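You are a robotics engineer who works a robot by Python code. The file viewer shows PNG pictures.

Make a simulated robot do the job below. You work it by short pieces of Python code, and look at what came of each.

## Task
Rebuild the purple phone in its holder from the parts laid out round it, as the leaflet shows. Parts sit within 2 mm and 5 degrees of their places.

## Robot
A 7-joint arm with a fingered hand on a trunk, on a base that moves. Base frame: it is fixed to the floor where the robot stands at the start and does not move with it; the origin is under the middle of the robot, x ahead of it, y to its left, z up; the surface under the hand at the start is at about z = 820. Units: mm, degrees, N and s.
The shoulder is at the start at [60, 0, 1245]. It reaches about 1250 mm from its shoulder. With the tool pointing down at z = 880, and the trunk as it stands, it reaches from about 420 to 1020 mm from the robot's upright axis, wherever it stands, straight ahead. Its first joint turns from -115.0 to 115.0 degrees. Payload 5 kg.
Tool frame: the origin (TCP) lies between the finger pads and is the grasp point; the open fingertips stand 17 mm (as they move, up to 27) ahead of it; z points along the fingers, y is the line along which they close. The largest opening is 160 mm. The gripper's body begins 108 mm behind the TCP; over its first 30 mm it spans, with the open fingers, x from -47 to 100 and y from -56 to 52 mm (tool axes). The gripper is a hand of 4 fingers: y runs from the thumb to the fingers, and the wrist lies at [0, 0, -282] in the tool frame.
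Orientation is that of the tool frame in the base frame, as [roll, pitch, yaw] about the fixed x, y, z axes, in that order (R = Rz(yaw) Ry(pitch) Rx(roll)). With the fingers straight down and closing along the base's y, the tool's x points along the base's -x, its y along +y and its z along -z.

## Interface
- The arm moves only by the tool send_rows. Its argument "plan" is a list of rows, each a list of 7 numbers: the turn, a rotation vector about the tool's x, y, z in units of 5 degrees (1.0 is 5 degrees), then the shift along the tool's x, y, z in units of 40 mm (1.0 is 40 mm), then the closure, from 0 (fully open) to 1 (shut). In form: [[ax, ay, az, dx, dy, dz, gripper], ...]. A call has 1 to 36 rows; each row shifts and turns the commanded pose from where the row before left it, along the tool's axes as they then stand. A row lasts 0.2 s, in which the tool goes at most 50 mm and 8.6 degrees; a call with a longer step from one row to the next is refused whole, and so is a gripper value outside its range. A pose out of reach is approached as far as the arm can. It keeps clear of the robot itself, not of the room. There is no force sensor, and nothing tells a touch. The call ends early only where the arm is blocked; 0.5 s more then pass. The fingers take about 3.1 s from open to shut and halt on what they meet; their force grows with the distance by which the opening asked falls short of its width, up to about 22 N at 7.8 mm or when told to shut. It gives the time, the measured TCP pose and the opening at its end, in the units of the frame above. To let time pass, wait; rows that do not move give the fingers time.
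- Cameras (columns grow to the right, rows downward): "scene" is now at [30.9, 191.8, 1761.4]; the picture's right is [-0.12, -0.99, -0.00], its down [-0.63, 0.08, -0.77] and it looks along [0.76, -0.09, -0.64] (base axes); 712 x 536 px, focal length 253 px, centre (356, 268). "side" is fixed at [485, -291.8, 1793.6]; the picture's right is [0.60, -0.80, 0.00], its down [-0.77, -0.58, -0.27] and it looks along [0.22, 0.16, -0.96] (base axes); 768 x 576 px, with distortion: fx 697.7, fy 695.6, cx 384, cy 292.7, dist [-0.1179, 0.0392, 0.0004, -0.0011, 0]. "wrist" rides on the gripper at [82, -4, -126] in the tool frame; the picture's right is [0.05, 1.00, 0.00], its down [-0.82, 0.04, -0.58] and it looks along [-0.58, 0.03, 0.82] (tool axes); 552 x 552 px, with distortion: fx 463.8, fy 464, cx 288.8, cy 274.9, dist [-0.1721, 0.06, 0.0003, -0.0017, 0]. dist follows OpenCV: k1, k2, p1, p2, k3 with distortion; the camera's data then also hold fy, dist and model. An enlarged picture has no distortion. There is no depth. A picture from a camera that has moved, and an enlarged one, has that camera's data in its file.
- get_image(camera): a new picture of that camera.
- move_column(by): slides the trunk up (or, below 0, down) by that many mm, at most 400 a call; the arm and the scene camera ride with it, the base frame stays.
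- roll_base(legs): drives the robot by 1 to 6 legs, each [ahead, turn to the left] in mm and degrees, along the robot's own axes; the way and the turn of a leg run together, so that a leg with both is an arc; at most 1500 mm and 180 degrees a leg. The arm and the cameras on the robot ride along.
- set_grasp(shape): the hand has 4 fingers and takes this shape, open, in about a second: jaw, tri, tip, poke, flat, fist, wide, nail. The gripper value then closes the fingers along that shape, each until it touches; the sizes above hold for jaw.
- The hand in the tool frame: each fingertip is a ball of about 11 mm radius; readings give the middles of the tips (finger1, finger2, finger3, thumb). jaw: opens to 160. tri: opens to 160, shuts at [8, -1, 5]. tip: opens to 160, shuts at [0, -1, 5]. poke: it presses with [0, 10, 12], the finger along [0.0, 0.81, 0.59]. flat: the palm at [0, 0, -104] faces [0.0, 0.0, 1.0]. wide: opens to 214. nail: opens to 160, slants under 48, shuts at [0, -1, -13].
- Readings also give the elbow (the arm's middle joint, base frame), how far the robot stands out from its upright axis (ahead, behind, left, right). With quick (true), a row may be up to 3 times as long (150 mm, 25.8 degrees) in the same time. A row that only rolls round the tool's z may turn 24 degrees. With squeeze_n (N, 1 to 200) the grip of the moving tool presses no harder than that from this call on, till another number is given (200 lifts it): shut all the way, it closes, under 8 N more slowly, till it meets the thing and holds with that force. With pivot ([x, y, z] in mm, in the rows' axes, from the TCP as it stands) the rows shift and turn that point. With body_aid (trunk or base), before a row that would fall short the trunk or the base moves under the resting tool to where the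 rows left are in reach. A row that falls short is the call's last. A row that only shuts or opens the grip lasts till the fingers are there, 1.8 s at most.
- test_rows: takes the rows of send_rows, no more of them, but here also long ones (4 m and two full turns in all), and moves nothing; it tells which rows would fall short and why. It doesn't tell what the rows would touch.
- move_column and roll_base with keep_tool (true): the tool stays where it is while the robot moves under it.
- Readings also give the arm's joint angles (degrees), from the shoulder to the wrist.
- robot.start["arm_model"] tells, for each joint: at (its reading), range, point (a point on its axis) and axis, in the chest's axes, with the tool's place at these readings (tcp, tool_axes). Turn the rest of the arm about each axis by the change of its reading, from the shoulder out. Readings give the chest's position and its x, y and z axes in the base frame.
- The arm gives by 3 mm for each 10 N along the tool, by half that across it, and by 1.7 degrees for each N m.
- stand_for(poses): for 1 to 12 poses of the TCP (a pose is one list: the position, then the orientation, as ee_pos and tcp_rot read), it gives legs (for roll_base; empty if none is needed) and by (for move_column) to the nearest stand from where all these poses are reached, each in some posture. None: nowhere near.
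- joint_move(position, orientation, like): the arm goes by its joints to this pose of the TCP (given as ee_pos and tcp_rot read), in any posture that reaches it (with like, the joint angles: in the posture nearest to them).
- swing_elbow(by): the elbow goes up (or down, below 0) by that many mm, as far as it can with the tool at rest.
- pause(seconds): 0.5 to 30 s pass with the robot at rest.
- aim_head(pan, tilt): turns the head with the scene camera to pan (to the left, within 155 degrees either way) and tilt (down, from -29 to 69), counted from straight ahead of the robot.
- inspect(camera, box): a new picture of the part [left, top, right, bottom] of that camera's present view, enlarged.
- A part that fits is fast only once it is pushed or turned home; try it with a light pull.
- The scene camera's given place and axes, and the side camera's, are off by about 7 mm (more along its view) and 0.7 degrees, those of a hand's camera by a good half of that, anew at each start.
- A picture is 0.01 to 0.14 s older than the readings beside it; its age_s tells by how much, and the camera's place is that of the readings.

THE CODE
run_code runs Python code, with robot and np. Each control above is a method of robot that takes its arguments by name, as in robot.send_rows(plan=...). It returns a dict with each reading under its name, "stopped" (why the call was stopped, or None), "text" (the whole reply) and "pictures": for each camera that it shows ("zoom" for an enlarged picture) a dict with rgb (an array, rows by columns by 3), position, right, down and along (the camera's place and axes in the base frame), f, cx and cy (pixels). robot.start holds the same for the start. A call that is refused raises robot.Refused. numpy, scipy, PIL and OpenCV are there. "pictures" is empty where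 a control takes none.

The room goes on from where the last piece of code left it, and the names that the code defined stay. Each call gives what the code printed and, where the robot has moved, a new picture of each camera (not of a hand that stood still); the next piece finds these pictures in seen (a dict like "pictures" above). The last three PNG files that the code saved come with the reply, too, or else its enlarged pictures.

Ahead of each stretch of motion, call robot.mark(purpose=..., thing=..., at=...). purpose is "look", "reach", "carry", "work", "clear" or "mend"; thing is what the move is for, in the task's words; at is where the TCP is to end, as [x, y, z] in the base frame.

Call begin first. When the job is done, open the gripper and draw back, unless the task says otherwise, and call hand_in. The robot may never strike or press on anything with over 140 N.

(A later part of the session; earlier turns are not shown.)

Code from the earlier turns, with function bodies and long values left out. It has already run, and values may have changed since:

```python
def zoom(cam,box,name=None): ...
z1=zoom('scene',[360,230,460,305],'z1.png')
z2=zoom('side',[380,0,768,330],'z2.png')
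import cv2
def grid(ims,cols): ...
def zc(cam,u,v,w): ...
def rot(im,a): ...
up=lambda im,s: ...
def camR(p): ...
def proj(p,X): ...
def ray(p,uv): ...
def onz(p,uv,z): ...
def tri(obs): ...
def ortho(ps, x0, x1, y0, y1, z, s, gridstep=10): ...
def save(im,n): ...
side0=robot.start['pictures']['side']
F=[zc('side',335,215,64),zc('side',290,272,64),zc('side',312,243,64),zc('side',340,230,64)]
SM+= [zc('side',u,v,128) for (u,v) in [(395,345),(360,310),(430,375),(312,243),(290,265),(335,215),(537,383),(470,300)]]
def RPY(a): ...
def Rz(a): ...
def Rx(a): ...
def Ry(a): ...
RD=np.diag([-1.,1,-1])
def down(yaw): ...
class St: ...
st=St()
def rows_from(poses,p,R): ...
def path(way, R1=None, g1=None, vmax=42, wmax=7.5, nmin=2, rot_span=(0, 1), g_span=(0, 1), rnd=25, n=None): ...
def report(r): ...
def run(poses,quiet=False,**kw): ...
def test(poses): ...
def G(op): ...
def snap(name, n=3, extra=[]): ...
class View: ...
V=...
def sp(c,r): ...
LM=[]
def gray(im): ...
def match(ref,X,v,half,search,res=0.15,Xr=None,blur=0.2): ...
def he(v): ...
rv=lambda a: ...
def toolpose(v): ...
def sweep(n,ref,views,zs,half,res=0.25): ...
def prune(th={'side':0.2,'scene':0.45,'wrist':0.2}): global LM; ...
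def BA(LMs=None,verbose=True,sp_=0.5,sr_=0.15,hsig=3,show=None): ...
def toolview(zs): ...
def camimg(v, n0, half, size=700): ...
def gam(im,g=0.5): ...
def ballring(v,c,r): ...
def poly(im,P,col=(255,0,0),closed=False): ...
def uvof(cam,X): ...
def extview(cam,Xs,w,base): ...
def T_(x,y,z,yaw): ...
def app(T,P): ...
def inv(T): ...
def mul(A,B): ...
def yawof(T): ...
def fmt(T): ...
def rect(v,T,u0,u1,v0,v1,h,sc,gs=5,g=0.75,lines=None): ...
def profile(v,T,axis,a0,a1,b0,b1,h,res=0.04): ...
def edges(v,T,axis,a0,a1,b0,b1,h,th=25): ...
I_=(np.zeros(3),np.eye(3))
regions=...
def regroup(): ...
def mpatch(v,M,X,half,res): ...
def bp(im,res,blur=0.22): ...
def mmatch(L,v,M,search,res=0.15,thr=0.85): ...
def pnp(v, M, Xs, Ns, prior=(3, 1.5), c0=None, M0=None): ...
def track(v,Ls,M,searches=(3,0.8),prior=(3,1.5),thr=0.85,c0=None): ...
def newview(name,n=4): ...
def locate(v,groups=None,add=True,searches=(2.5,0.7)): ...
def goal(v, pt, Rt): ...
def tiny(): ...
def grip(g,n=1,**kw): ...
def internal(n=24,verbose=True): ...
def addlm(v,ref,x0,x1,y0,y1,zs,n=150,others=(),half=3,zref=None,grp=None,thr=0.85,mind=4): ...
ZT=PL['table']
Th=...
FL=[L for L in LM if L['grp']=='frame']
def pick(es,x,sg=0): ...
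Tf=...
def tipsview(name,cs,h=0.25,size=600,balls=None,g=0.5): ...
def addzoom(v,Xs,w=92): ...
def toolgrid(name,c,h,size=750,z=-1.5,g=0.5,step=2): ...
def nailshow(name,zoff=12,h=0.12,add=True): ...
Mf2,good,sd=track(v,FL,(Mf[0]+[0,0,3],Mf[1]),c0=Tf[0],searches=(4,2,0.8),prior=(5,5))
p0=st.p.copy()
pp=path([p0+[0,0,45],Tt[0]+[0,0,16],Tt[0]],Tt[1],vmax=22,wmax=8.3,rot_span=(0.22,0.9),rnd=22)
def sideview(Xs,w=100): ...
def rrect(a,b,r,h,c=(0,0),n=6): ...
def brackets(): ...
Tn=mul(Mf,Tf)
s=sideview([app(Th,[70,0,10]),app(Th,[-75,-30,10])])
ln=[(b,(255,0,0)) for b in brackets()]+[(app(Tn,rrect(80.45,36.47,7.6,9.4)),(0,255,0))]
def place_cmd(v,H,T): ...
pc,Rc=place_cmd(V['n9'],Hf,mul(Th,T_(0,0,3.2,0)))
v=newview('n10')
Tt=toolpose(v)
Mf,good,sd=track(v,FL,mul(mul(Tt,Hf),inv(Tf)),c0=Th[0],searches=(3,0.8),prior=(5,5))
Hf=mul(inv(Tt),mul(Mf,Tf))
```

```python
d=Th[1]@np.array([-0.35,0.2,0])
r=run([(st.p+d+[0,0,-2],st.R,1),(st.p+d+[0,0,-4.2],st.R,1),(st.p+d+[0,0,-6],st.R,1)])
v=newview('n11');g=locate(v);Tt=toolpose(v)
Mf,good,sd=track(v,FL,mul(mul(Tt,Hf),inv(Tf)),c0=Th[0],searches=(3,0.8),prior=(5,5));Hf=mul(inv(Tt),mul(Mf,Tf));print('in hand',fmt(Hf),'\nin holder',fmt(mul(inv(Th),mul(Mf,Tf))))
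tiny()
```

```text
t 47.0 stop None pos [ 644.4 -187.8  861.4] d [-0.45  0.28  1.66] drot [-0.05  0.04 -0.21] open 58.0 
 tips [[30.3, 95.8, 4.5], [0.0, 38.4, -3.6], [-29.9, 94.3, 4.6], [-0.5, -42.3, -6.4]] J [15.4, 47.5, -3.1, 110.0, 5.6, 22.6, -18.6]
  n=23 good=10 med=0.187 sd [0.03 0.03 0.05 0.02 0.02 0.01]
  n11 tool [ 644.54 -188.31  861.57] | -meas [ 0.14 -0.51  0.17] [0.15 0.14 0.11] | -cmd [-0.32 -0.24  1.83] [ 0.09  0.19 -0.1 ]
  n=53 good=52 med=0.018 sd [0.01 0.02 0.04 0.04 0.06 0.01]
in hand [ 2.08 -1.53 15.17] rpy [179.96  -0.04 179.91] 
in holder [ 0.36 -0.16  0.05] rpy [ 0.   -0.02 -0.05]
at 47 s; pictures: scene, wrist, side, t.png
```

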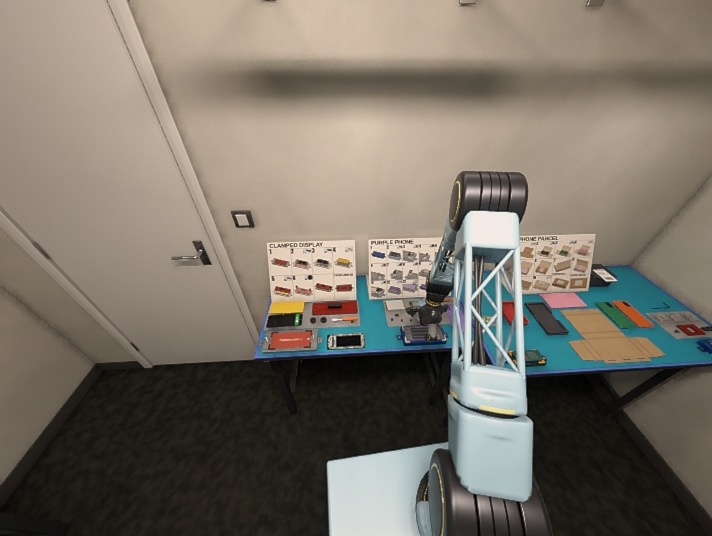

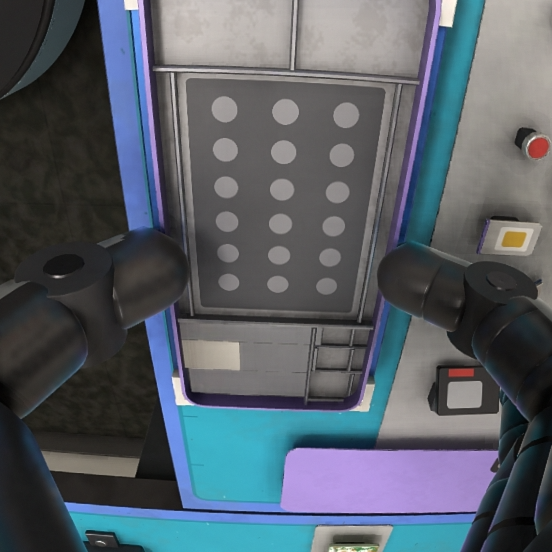

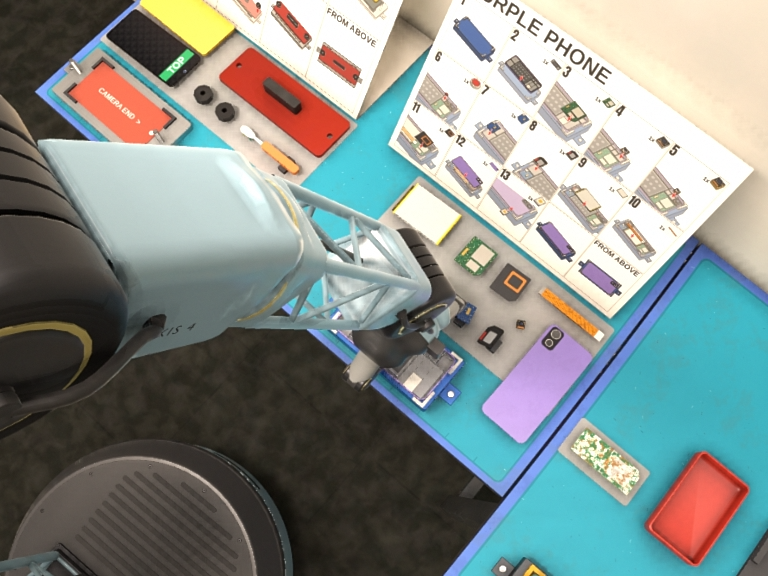

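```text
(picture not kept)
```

```python
Tp=mul(Mf,Tf)
sF=View('sF',F+SM,'side');sF.C=V['side'].C;sF.R=V['side'].R
prs=[('w2',V['w2'],Tf),('n11',V['n11'],Tp),('s',s,Tn),('side',sF,Tf)]
for nm,v_,T in prs: print(nm,'cam',np.round(app(inv(T),v_.C),1))
def both(ax,a0,a1,b0,b1,h,which=(0,1,2,3),th=22):
    print('--',ax,a0,a1,'at',b0,b1,'h',h)
    for i in which:
        nm,v_,T=prs[i];print('  ',nm,edges(v_,T,ax,a0,a1,b0,b1,h,th))
both('u',28,83,20,26,5,(0,1,2))
both('u',28,83,-8,5,5,(0,1,2))
both('v',10,38,64,72,5,(0,1,2,3));both('v',10,38,50,56,5,(0,1,3));both('v',10,38,38,43,5,(0,1,3))
both('v',-38,-30,64,72,5,(0,1,2,3))
save(np.vstack([rect(V['n11'],Tp,28,84,10,40,5,26,g=0.6,gs=2),rect(s,Tn,28,84,10,40,5,26,g=0.6,gs=2)]),'a.png')
```

```text
w2 cam [-94.1  -2.  191.8]
n11 cam [-79.4  -0.6 135.6]
s cam [ 109.4 -152.8  932.2]
side cam [-198.7 -293.4  966.6]
-- u 28 83 at 20 26 h 5
   w2 [(29.59, 143), (29.91, -31), (32.26, -39), (32.85, -59), (35.03, 118), (35.9, 176), (36.41, 29), (36.69, -192), (36.99, 70), (44.69, -42), (45.33, -93), (46.35, 135), (47.19, 167), (47.47, -122), (47.73, 59), (58.49, -44), (59.17, -66), (60.28, 129), (60.63, -25), (61.23, 179), (61.57, -97), (76.41, -37), (77.15, -38), (78.41, 141), (78.8, -29), (79.38, -61), (79.94, -129)]
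   n11 [(29.19, 134), (29.48, -27), (31.92, -33), (32.54, 31), (35.28, 108), (36.23, 163), (37.02, -92), (44.23, -52), (46.24, 121), (47.2, 145), (47.47, -29), (58.04, -49), (60.14, 137), (60.46, -22), (61.18, 92), (75.74, -43), (78.23, 112), (79.02, 22), (79.34, -125), (79.85, -85)]
   s [(58.99, 46), (60.92, -116), (61.35, 221), (61.77, -190), (62.37, 94), (79.08, -105), (79.52, 201), (80.05, -232), (80.39, 304), (81.59, -102), (81.88, 119), (82.2, -342), (82.55, 31), (82.87, 24)]
-- u 28 83 at -8 5 h 5
   w2 [(29.6, 164), (29.92, -32), (32.29, -50), (32.84, -43), (35.05, 116), (35.9, 183), (36.2, -26), (36.39, 29), (36.66, -175), (36.94, 167), (37.21, -27), (45.53, 36), (45.85, -286), (46.18, 289), (46.49, -36), (61.49, 34), (61.84, -243), (62.18, 245), (62.53, -32), (76.45, 24), (76.81, -161), (77.18, 22), (78.19, -129)]
   n11 [(28.88, -22), (29.17, 183), (29.46, -28), (31.97, -62), (35.27, 204), (35.55, -29), (36.22, 79), (36.97, -66), (37.2, 45), (45.82, -166), (46.16, 161), (61.81, -90), (62.15, 94), (76.76, -118), (77.1, 30), (77.44, -113)]
   s [(31.49, 158), (31.87, -28), (34.61, 114), (35.43, -175), (35.92, -72), (36.24, 213), (45.87, -243), (46.21, 250), (61.51, 23), (61.86, -276), (62.2, 281), (76.83, -261), (77.19, 36), (80.35, 240), (81.94, -135)]
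-- v 10 38 at 64 72 h 5
   w2 [(13.54, -179), (13.8, 37), (14.22, 181), (14.84, -218), (15.1, 24), (15.31, -52), (17.16, 26), (31.2, -24), (31.58, -62), (31.87, 92), (32.44, 137), (32.79, 30), (33.07, -275), (33.39, 49), (36.44, 40), (37.36, 204)]
   n11 [(13.51, -236), (13.74, 91), (14.26, 171), (14.88, -194), (31.06, -33), (31.45, -72), (31.76, 40), (32.42, 157), (33.04, -234), (33.37, 48), (35.75, -24), (36.01, 23), (37.71, 238)]
   s [(13.12, 29), (13.48, -289), (13.81, 135), (14.34, 168), (14.96, -224), (15.34, 67), (31.48, -135), (31.81, 128), (32.37, 150), (33.02, -282), (33.37, 110), (35.89, -76), (36.69, 26), (37.28, 216)]
   side [(13.54, -336), (13.94, 196), (14.62, 233), (15.24, -265), (15.57, 192), (30.84, -88), (31.75, 123), (32.43, 195), (33.05, -334), (33.38, 156), (33.73, -23), (35.62, -122), (36.01, 30), (37.86, 274)]
-- v 10 38 at 50 56 h 5
   w2 [(13.18, 30), (13.48, -243), (13.73, 116), (13.96, -34), (14.23, 176), (14.84, -195), (15.08, 42), (15.32, -185), (15.65, 305), (15.93, -49), (16.68, -160), (16.96, 28), (29.6, -79), (29.87, 126), (30.44, 142), (31.07, -260), (31.41, 56), (35.94, -30), (36.25, 32), (37.36, 185)]
   n11 [(13.22, 28), (13.47, -299), (13.7, 131), (14.26, 196), (14.88, -227), (15.11, 29), (15.34, -189), (15.63, 364), (15.89, -37), (16.67, -187), (17.09, 74), (29.1, -37), (29.49, -102), (29.79, 63), (30.43, 185), (31.05, -250), (31.4, 79), (35.36, -29), (35.75, -80), (36.01, 29), (37.71, 209)]
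   side [(13.51, -350), (13.94, 198), (14.28, -23), (14.62, 234), (15.26, -275), (15.65, 267), (16.66, -246), (16.99, 233), (28.83, -88), (29.74, 126), (30.43, 206), (31.05, -325), (31.38, 225), (34.18, -26), (35.62, -161), (36.0, 38), (37.86, 274)]
-- v 10 38 at 38 43 h 5
   w2 [(13.22, 25), (13.53, -209), (13.77, 85), (13.96, -29), (14.23, 186), (14.85, -202), (15.08, 27), (15.3, -247), (15.58, 328), (15.86, -42), (17.04, 37), (17.37, 27), (17.64, -188), (18.05, 39), (28.23, -27), (28.58, -45), (28.82, 62), (29.34, 153), (29.7, 38), (29.97, -286), (30.31, 49), (36.23, 29), (37.36, 183)]
   n11 [(13.53, -263), (13.75, 100), (14.26, 205), (14.88, -234), (15.32, -200), (15.56, 368), (15.8, -33), (17.6, -268), (18.0, 121), (28.15, -36), (28.49, -94), (28.72, 68), (29.29, 216), (29.92, -279), (30.27, 102), (35.75, -65), (36.01, 28), (37.71, 156)]
   side [(13.61, -372), (13.99, 221), (14.33, -22), (14.66, 251), (15.28, -302), (15.61, 260), (17.18, 26), (17.52, -267), (17.84, 241), (27.96, -122), (28.61, 126), (29.25, 234), (29.88, -319), (30.21, 208), (34.54, -29), (35.64, -146), (36.01, 37), (37.87, 239)]
-- v -38 -30 at 64 72 h 5
   w2 [(-37.56, 28), (-37.27, -259), (-36.79, -34), (-35.24, -22), (-34.94, 197), (-34.49, 30)]
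   n11 [(-37.69, -419), (-36.73, -43), (-36.38, -34), (-34.94, 294)]
   s [(-37.16, 74), (-36.28, 32), (-35.9, -423), (-35.52, 34), (-35.29, -34), (-34.95, 372), (-34.59, -36)]
   side [(-36.82, 178), (-36.42, 135), (-35.19, -475), (-34.83, 358), (-34.47, -23)]
at 47 s; pictures: a.png
```

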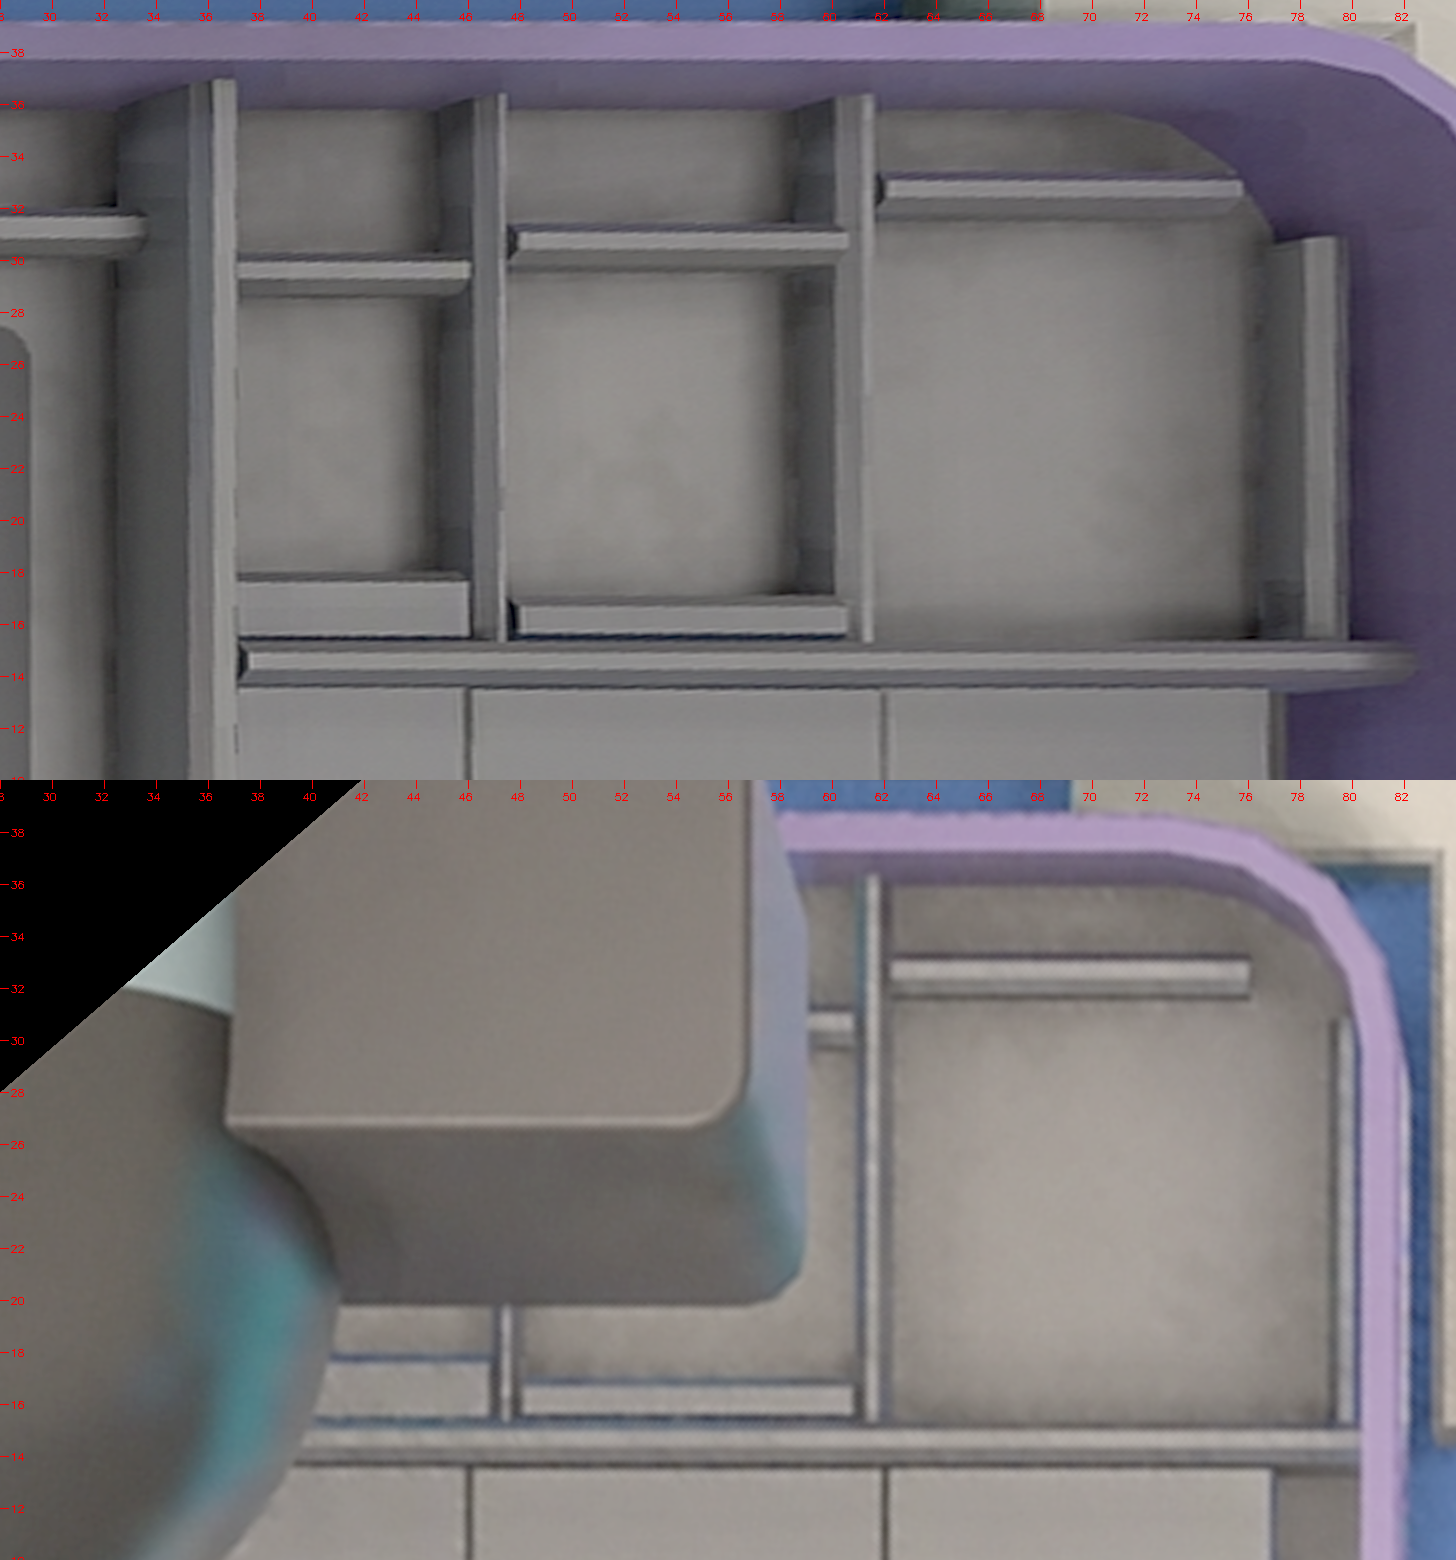

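```python
for gname in regions:
    Xs=np.array([L['X'] for L in LM if L['grp']==gname and len(L['obs'])>=2])
    if len(Xs): print(gname,len(Xs),np.round(np.sort(Xs[:,2]-ZT),1))
def old2new(x,y,z): return V['side'].onz(View('o',SM,'side').nrm([x,y,820]),ZT+z)
TP={}
for k,(c,r_,z,yaw) in dict(board=(794,211,10.4,-94.3),shield=(985,222,10.2,-90.7),batt=(500,174,14,-92.5),flex=(1277,176,9.6,-93.8),sim=(776,477,11,-92.5),back=(1324,517,10.5,-4.4),cam1=(491,362,6.5,-79),cam2=(1124,349,6.5,-62),motor=(659,473,12.5,-93.8)).items():
    p=sp(c,r_);X=old2new(p[0],p[1],z);TP[k]=(X,Rz(yaw));print(k,fmt(TP[k]))
save(np.hstack([rect(V[k],TP['board'],-27,27,-30,30,0,14) for k in ('side','w1')]),'a.png')
for k in ('side','w1'):
    print(k,np.round(app(inv(TP['board']),V[k].C)))
    for b in ((-18,-8),(8,18)): print(' u',b,edges(V[k],TP['board'],'u',-24,-19,*b,0,60),edges(V[k],TP['board'],'u',19,24,*b,0,60))
    for b in ((-18,-8),(2,12)): print(' v',b,edges(V[k],TP['board'],'v',-27,-22,*b,0,60),edges(V[k],TP['board'],'v',22,27,*b,0,60))
```

```text
frame 59 [ 1.5  2.5  2.6  2.6  2.6  2.6  2.6  2.6  2.6  2.6  2.6  2.6  2.6  2.6  2.6  2.7  2.7  2.7  2.7  2.7  2.7  2.7  2.7  2.7  2.7  2.7  2.7  2.7  2.7  2.7  2.7  2.7  2.7  2.7  2.7  2.7  2.7  2.7  2.7
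  2.7  2.7  2.7  2.7  3.2  3.7  4.4  4.6  5.1  5.1  5.1  5.1  5.2  6.3  8.4  8.5  9.1  9.8 10.2 10.3]
batt 29 [13.4 13.4 13.6 13.6 13.6 13.6 13.6 13.6 13.6 13.7 13.7 13.7 13.7 13.7 13.7 13.7 13.8 13.8 13.8 13.8 13.8 13.8 13.9 13.9 13.9 14.  14.  14.4 14.6]
board 19 [10.9 10.9 11.  11.  11.  11.  11.  11.  11.  11.  11.  11.1 11.1 11.1 11.2 11.2 11.2 11.4 11.4]
shield 6 [10.5 10.9 10.9 11.  11.  11.1]
flex 11 [10.2 10.7 10.7 10.7 10.7 10.7 10.7 10.7 10.7 10.8 10.8]
back 22 [10.  10.4 10.4 10.4 10.5 10.5 10.7 10.9 10.9 10.9 11.  11.5 11.6 11.6 11.6 11.6 11.7 11.7 11.7 11.7 11.7 11.8]
cam1 2 [6.5 9.7]
cam2 1 [9.7]
motor 1 [12.9]
sim 9 [11.1 11.2 11.4 11.5 11.5 11.6 11.6 11.7 11.8]
spk 6 [ 5.6  9.8 10.2 10.9 16.7 17. ]
board [ 819.68 -203.23  830.84] rpy [  0.    0.  -94.3]
shield [ 816.49 -265.65  830.64] rpy [  0.    0.  -90.7]
batt [ 829.93 -107.86  834.44] rpy [  0.    0.  -92.5]
flex [ 832.25 -361.14  830.04] rpy [  0.    0.  -93.8]
sim [ 732.65 -197.71  831.44] rpy [  0.    0.  -92.5]
back [ 720.6  -376.92  830.94] rpy [ 0.   0.  -4.4]
cam1 [ 771.04 -103.7   826.94] rpy [  0.   0. -79.]
cam2 [ 776.37 -311.37  826.94] rpy [  0.   0. -62.]
motor [ 733.38 -159.7   832.94] rpy [  0.    0.  -93.8]
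side [ 107. -327.  956.]
 u (-18, -8) [(-21.74, -255), (-21.35, 112), (-19.17, 76)] [(21.27, -73)]
 u (8, 18) [(-21.85, -261), (-21.45, 151), (-20.2, 60)] [(20.66, 92), (21.18, -179)]
 v (-18, -8) [(-24.87, -119), (-24.36, 129), (-22.57, 63)] [(23.83, -124), (24.23, 76)]
 v (2, 12) [(-24.85, -76), (-24.35, 99)] [(22.93, -69), (23.87, -74), (24.25, 88)]
w1 [  41. -288.  276.]
 u (-18, -8) [(-21.78, -219), (-21.4, 75), (-19.2, 69)] []
 u (8, 18) [(-21.89, -241), (-21.5, 100), (-20.7, -70)] [(20.75, 102), (21.13, -162)]
 v (-18, -8) [(-24.83, 170)] [(24.3, 105)]
 v (2, 12) [(-24.78, 180)] [(22.13, -100), (23.16, -66), (24.33, 165)]
at 47 s; pictures: a.png
```

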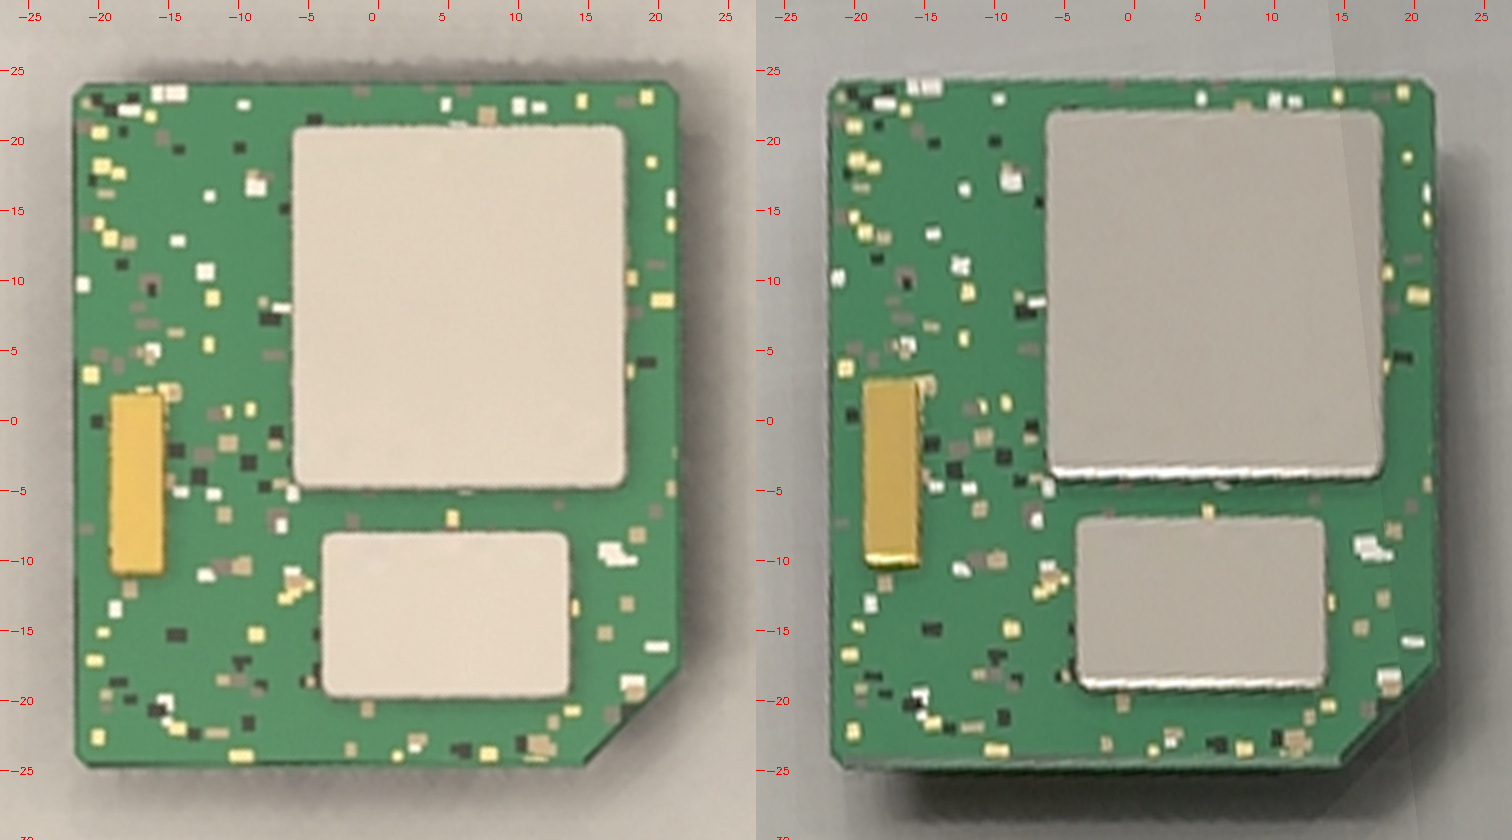

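```python
robot.mark(purpose='clear',thing='phone frame',at=[644,-188,885])
p0=st.p+[0,0,1.2]
r=run([(p0,st.R,1.0)]*4,squeeze_n=2)
tiny()
```

```text
t 48.3 stop None pos [ 644.8 -187.6  862. ] d [-0.05  0.48  1.06] drot [-0.04  0.14 -0.21] open 57.4 
 tips [[29.8, 111.3, -4.9], [-0.5, 39.7, -3.3], [-29.5, 111.7, -5.3], [-0.5, -42.3, -6.4]] J [15.3, 47.4, -3.1, 110.0, 5.6, 22.7, -18.5]
at 48 s; pictures: scene, wrist, side, t.png
```

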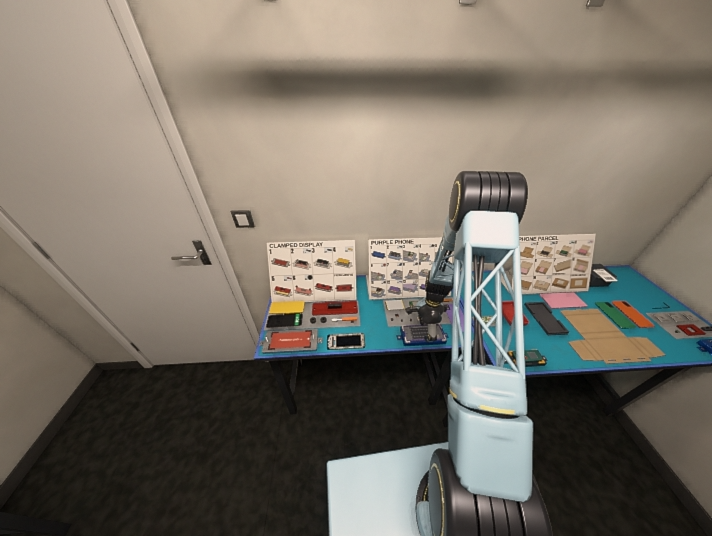

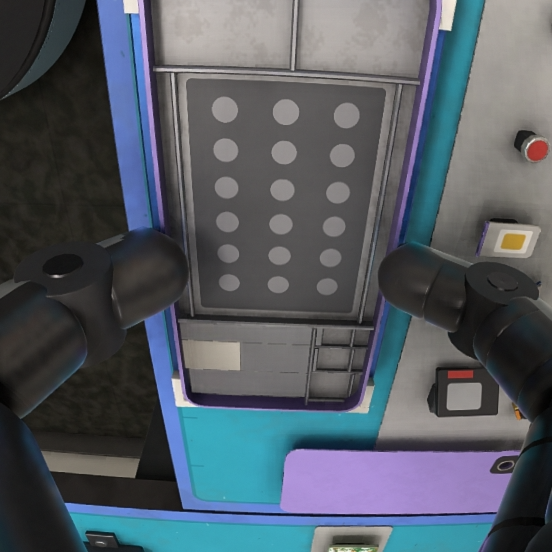

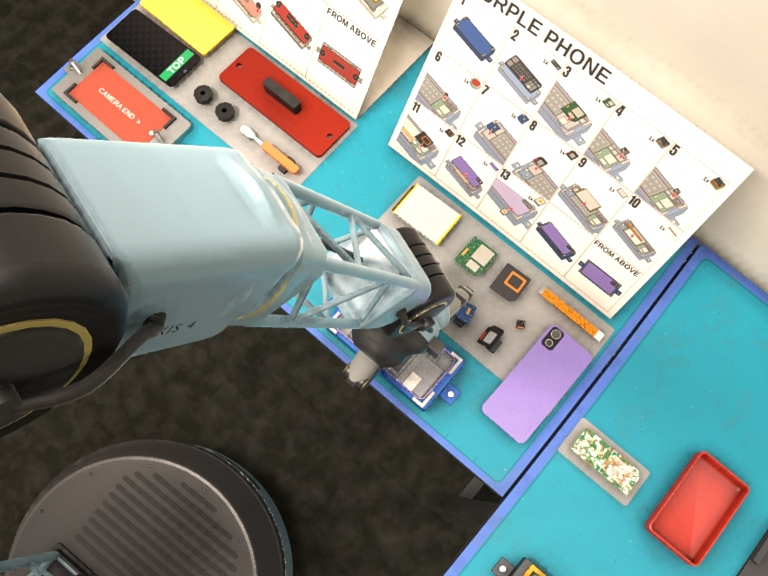

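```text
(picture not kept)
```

```python
def asview(p,base):
    q=dict(p);b=V[base];q.update(position=b.C,right=b.R[:,0],down=b.R[:,1],along=b.R[:,2]);return q
za=asview(z1,'sc0');zb=asview(z2,'side')
LP=[]
for a,b in [((662,51),(713,300)),((646,469),(457,555)),((66,493),(87,266)),((74,115),(218,3))]:
    X,e=tri([(za,a),(zb,b)]);print(np.round(X,1),np.round(e,2));LP.append(X)
LP=np.array(LP);nrm_=np.linalg.svd(LP-LP.mean(0))[2][2];nrm_*=-np.sign(nrm_[0]);print(nrm_,np.degrees(np.arcsin(nrm_[2])))
LEAF=(LP.mean(0),nrm_)
tv=toolview(V['n1'].zs);im,f=camimg(tv,np.array([0,0.1]),0.66,1400);im=gam(im,0.5)
for y in range(-100,101,10):
    for z in range(-90,1,10):
        q=f(np.array([14.,y,z]));
        if 0<q[0]<1400 and 0<q[1]<1400: cv2.circle(im,(int(q[0]),int(q[1])),2,(255,0,0),-1);cv2.putText(im,'%d,%d'%(y,z),(int(q[0])+2,int(q[1])-3),0,0.35,(255,255,0),1)
save(im[350:1250],'a.png')
```

```text
[1009.5 -419.6 1086.2] [0.29 0.29]
[ 859.8 -409.2  827.5] [0.37 0.37]
[889.    8.4 826.1] [0.69 0.69]
[1024.6  -10.9 1056.4] [0.01 0.01]
[-0.86017086  0.06522362  0.50581811] 30.385675623959248
at 48 s; pictures: a.png
```

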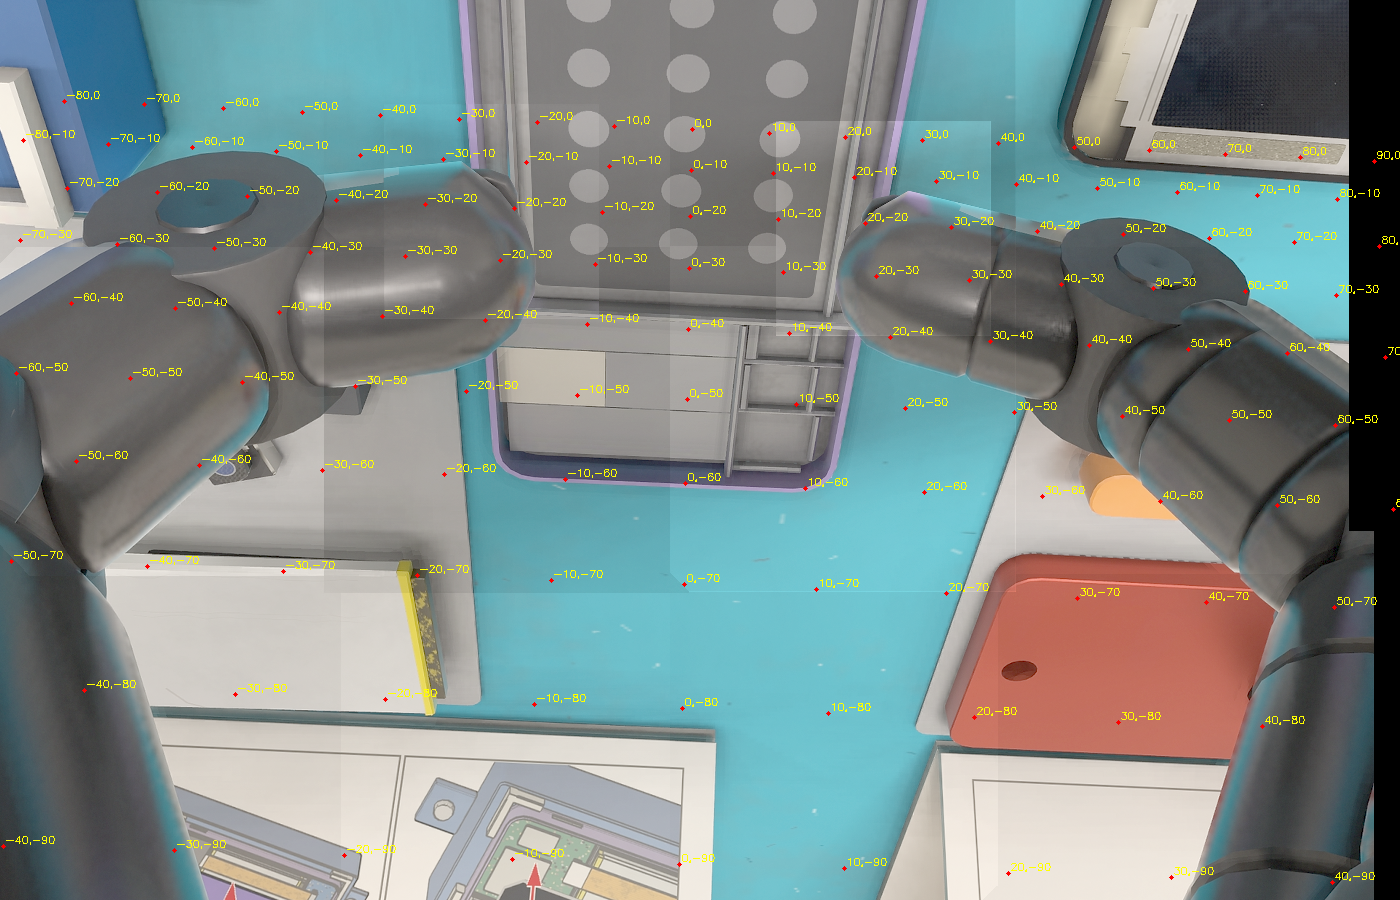

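```python
TP['board']=mul(TP['board'],T_(-0.2,-0.3,0.5,0.1));TP['board'][0][:2]-=0.0
X=V['side'].onz(V['side'].nrm(app(TP['board'],[0,0,-0.5])),TP['board'][0][2]);TP['board']=(X,TP['board'][1])
def gz(k,z): TP[k]=(V['side'].onz(V['side'].nrm(TP[k][0]),ZT+z),TP[k][1])
gz('shield',10.9);gz('batt',14.5);gz('flex',10.7);gz('sim',11.4);gz('back',10.6)
OB={'holder':(Th,91,43.2,25.9),'brk':(Th,87,43,30.6),'frame':(Th,82.4,38.4,35.3),'board':(TP['board'],21.6,24.3,12.2),'shield':(TP['shield'],21.5,24,11),'batt':(TP['batt'],44,31,14.6),'flex':(TP['flex'],56,7,10.8),'sim':(TP['sim'],8,12.3,11.7),'back':(TP['back'],82,38,11.7),'cam1':(TP['cam1'],8,8,9.7),'cam2':(TP['cam2'],6,6,9.7),'motor':(TP['motor'],5,5,13),'sub':(T_(744,-237,0,-90),15,20,17),'spk':(T_(736,-288,0,-90),16,19,20),'st1':(T_(750,-75,0,-90),6,6.5,9.9),'st2':(T_(739,-118,0,-90),4.5,5,9.9),'other':(T_(657,150,0,-93.8),80,40,9)}
def spheres(o,sq=0):
    t=np.clip((o-48)/24,0,1);dz=18.3*t
    sp_=np.array([30,124.5-3.7*sq,-15+2.5*sq]);S=[]
    S+=[('ftip',[0,o/2+10.5,-12.3+dz],11),('fk',[0,o/2+33-12*t,-24+7*t],12),('fm',[0,o/2+42-8*t,-55],13),('ttip',[0,-o/2-13,-14+dz],13),('tk',[0,-o/2-35+14*t,-24+4*t],13.5),('tm',[0,-o/2-48+8*t,-62],17)]
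    for sx in (1,-1):
        a=sp_*[sx,1,1];b=np.array([30*sx,50,-105.])
        for w in (0,.25,.5,.75): S.append(('spare',a+(b-a)*w+(np.array([0,5,-5]) if 0<w else 0),11 if w==0 else 13))
    for x in (-47,100):
        for y in (-56,52) if x<0 else (-22,18): S.append(('body',[x,y,-108],0))
    return S
def clear(p,R,o,sq=0,ignore=(),top=3):
    out=[]
    for nm,c,r in spheres(o,sq):
        w=p+R@np.array(c,float)
        if -425<w[1]<15: out.append(((w-LEAF[0])@LEAF[1]-r,nm,'leaflet'))
        if w[0]>575 and nm not in('ftip','ttip'): out.append((w[2]-r-ZT-1,nm,'table'))
        for k,(T,a,b,h) in OB.items():
            if k in ignore or (k,nm) in ignore: continue
            q=T[1].T@(w-T[0]);d=np.linalg.norm([max(abs(q[0])-a,0),max(abs(q[1])-b,0),max(w[2]-ZT-h,0)])-r
            out.append((d,nm,k))
    out.sort();seen_=set();res=[]
    for d,nm,k in out:
        if (nm,k) not in seen_: seen_.add((nm,k));res.append((round(float(d),1),nm,k))
    return res[:top]
def pathclear(pp,o,sq=0,ignore=(),skip=0):
    cs=[(clear(q,Q,o,sq,ignore,1)[0],i) for i,(q,Q,_) in enumerate(pp) if i>=skip];print('path min',sorted(cs)[:3],'rows',len(pp))
def tool(yaw,roll=0,pitch=0): return Rz(yaw)@Rx(roll)@Ry(pitch)@RD   # roll>0 lifts the finger side
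Rb=tool(yawof(TP['board'])-90,1.5);cb=TP['board'][0]+[0,0,-3.5]
print(fmt(TP['board']),clear(cb,Rb,37,0,('board',)),clear(cb,Rb,37,2,('board',)))
p0=st.p.copy()
rel=[(p0+[0,0,0.3],st.R,G(63))]
run(rel,quiet=True)
pp=path([p0+[0,0,28],cb+[0,0,50],cb+[0,0,16]],Rb,G(37.5),vmax=36,wmax=8.4,rot_span=(0.1,0.85),g_span=(0.2,0.3))
pathclear(pp,50,skip=3)
robot.mark(purpose='reach',thing='main board',at=[float(a) for a in cb])
r=run(pp)
v=newview('b1');g=locate(v,searches=(4,2,0.7))
save(nailshow('b1',11.3),'a.png')
```

```text
[ 819.22 -203.05  831.34] rpy [  0.    0.  -94.2] [(1.9, 'tk', 'batt'), (3.9, 'spare', 'flex'), (4.7, 'ftip', 'shield')] [(-1.3, 'spare', 'flex'), (-0.2, 'spare', 'cam2'), (1.9, 'tk', 'batt')]
path min [((11.2, 'ttip', 'batt'), 21), ((12.3, 'ttip', 'batt'), 20), ((15.7, 'ttip', 'batt'), 19)] rows 22
t 54.2 stop None pos [ 818.2 -203.6  841.9] d [-1.02 -0.55 -1.94] drot [ 0.2  -0.01 -0.  ] open 38.8 
 tips [[29.5, 124.3, -14.3], [0.0, 30.0, -11.7], [-29.6, 124.7, -14.9], [-0.1, -31.5, -13.9]] J [-1.8, 64.2, -26.9, 79.5, 33.9, 43.9, 57.8]
  n=30 good=20 med=0.081 sd [0.03 0.02 0.04 0.01 0.01 0.01]
  b1 tool [ 819.35 -202.49  843.23] | -meas [1.15 1.11 1.33] [-0.01 -0.09  0.14] | -cmd [ 0.13  0.56 -0.6 ] [ 0.19 -0.11  0.14]
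grid z 0.0
at 54 s; pictures: scene, wrist, side, a.png
```

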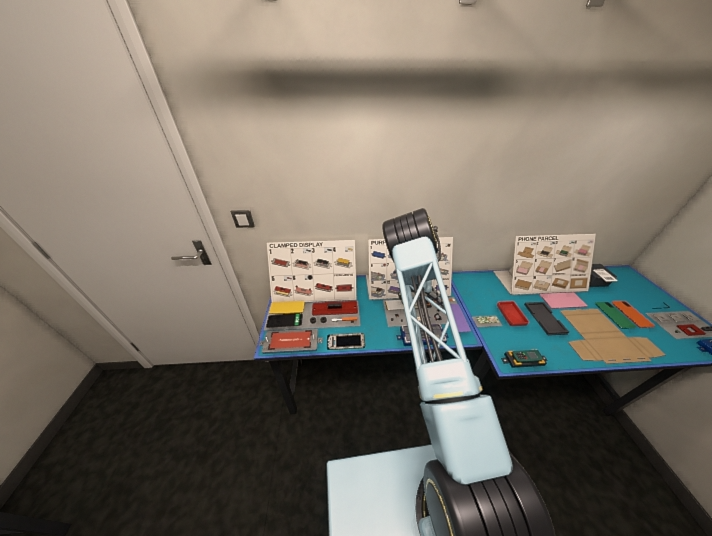

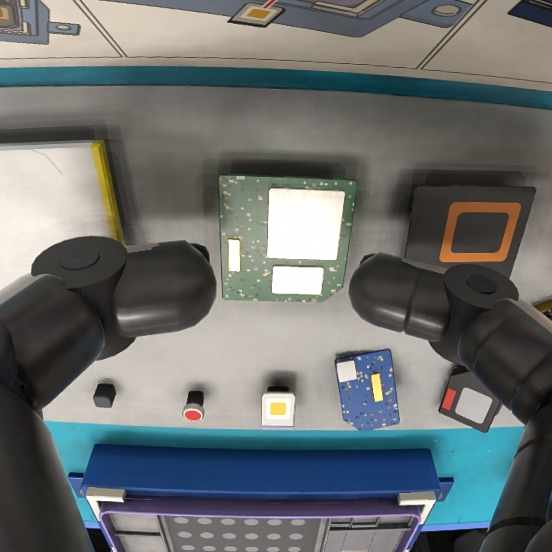

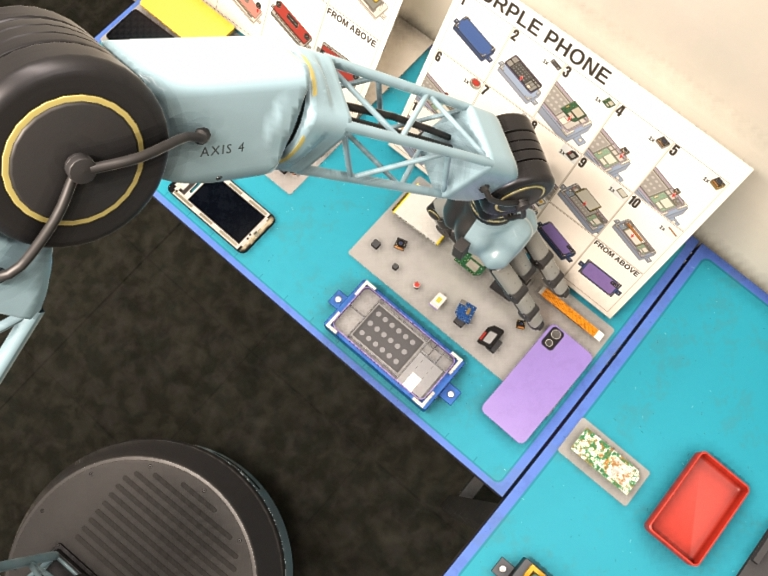

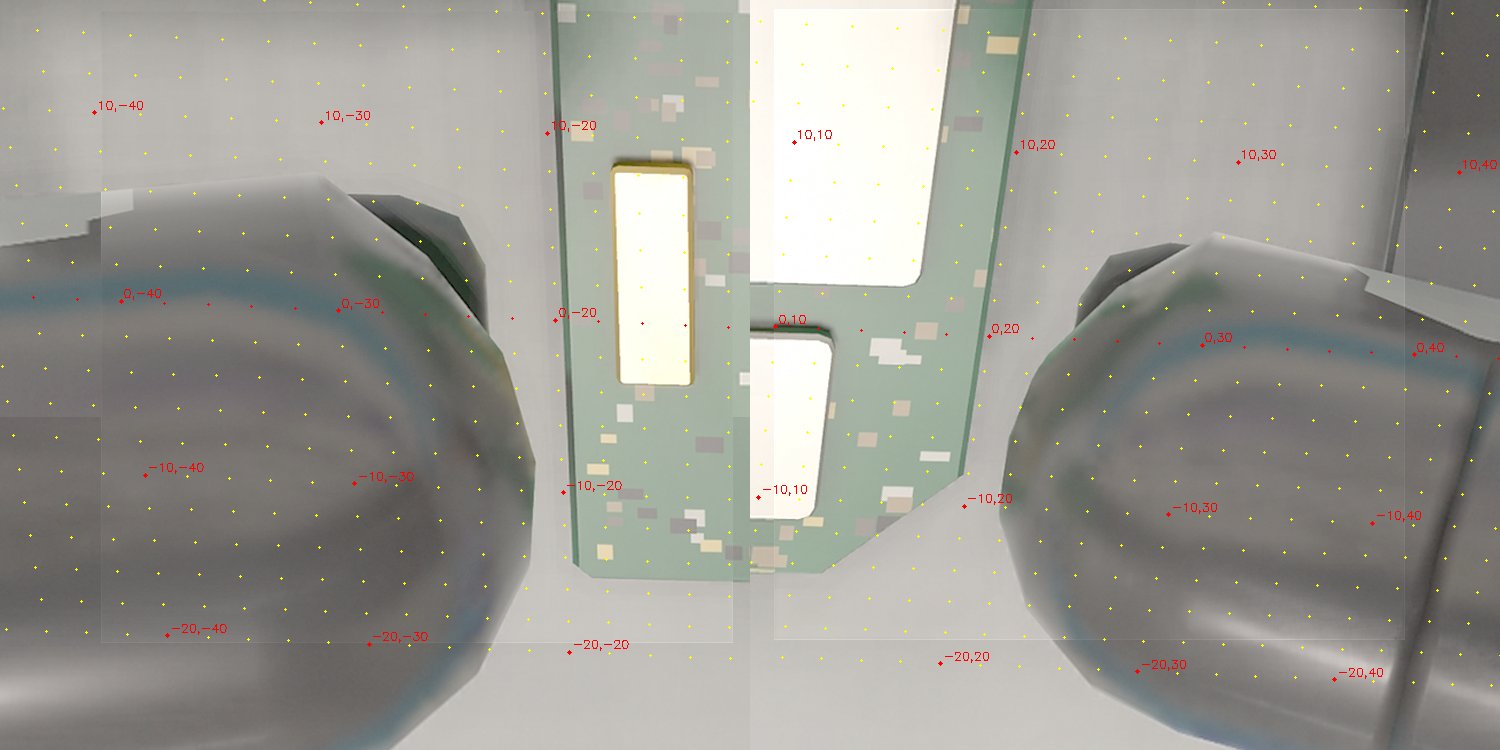

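```python
def grp(k): return [L for L in LM if L['grp']==k]
def combine_side(k,M,T0,w=110,pts=None,prior=(2,1)):
    s=sideview([app(mul(M,T0),p) for p in (pts or [[0,0,0]])],w)
    return track(s,grp(k),M,c0=app(M,T0[0]),prior=prior),s
(Mf,good,sd),sP=combine_side('frame',Mf,Tf,110,[[-50,0,5],[0,0,5],[50,0,5]],prior=(0.5,0.2));Tp=mul(Mf,Tf);print('frame in holder',fmt(mul(inv(Th),Tp)))
print(edges(sP,Tp,'u',76,86,-20,-5,9.4,100),edges(sP,Tp,'u',-86,-76,-20,-5,9.4,100),[edges(sP,Tp,'v',33,42,*b,9.4,100) for b in ((-65,-45),(45,65))])
v=V['b1'];print(addlm(v,V['side'],795,845,-226,-180,ZT+np.array([10.9,11.0,12.1]),40,(V['w1'],),zref=ZT+11,grp='board'))
Mb,good,sd=track(v,grp('board'),I_,c0=TP['board'][0]);print('board moved',fmt(mul(Mb,TP['board'])))
Hb=mul(inv(toolpose(v)),mul(Mb,TP['board']));print('in hand',fmt(Hb))
Tb=mul(Mb,TP['board']);Rb=tool(yawof(Tb)-90,1.3);cb=Tb[0]+[0,0,-3.5]-Rb@np.array([0,0.45,0])
pc,Rc=goal(v,cb,Rb)
r=run(path([pc],Rc,vmax=7))
v=newview('b2');g=locate(v)
Mb2,good,sd=track(v,grp('board'),Mb,c0=TP['board'][0]);print('in hand',fmt(mul(inv(toolpose(v)),mul(Mb2,TP['board']))))
save(nailshow('b2',11.3),'a.png')
```

```text
n=47 good=47 med=0.018 sd [0.05 0.03 0.27 0.12 0.12 0.02]
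frame in holder [-0.42 -0.41 -0.04] rpy [ 0.18 -0.04 -0.02]
[(76.84, -373), (80.34, 229), (81.85, -191)] [(-81.65, 114), (-80.4, -353), (-79.05, 129)] [[(35.1, -122), (36.42, 255), (37.8, -207), (41.2, -166)], [(35.18, -103), (36.5, 257), (37.84, -196), (41.23, -189)]]
13
  n=19 good=17 med=0.035 sd [0.1  0.02 0.16 0.13 0.17 0.06]
board moved [ 819.03 -203.04  831.03] rpy [ -0.17  -0.01 -94.25]
in hand [-0.3   0.29 12.21] rpy [179.73  -1.3   90.19]
t 55.3 stop None pos [ 819.7 -202.3  828.9] d [0.77 0.84 0.78] drot [ 0.38 -0.22 -0.21] open 38.9 
 tips [[29.5, 124.3, -14.3], [0.0, 30.0, -11.7], [-29.6, 124.7, -14.9], [-0.1, -31.5, -13.9]] J [-1.5, 65.5, -26.5, 78.9, 34.3, 43.3, 58.1]
  n=36 good=28 med=0.041 sd [0.03 0.01 0.04 0.02 0.01 0.01]
  b2 tool [ 819.62 -201.76  828.29] | -meas [-0.08  0.54 -0.61] [-0.03  0.04  0.05] | -cmd [0.69 1.38 0.17] [ 0.35 -0.18 -0.16]
  n=20 good=16 med=0.050 sd [0.09 0.02 0.14 0.12 0.16 0.07]
in hand [-0.33  1.38 -2.98] rpy [179.89  -1.23  89.73]
grid z 0.0
at 56 s; pictures: scene, wrist, side, a.png
```

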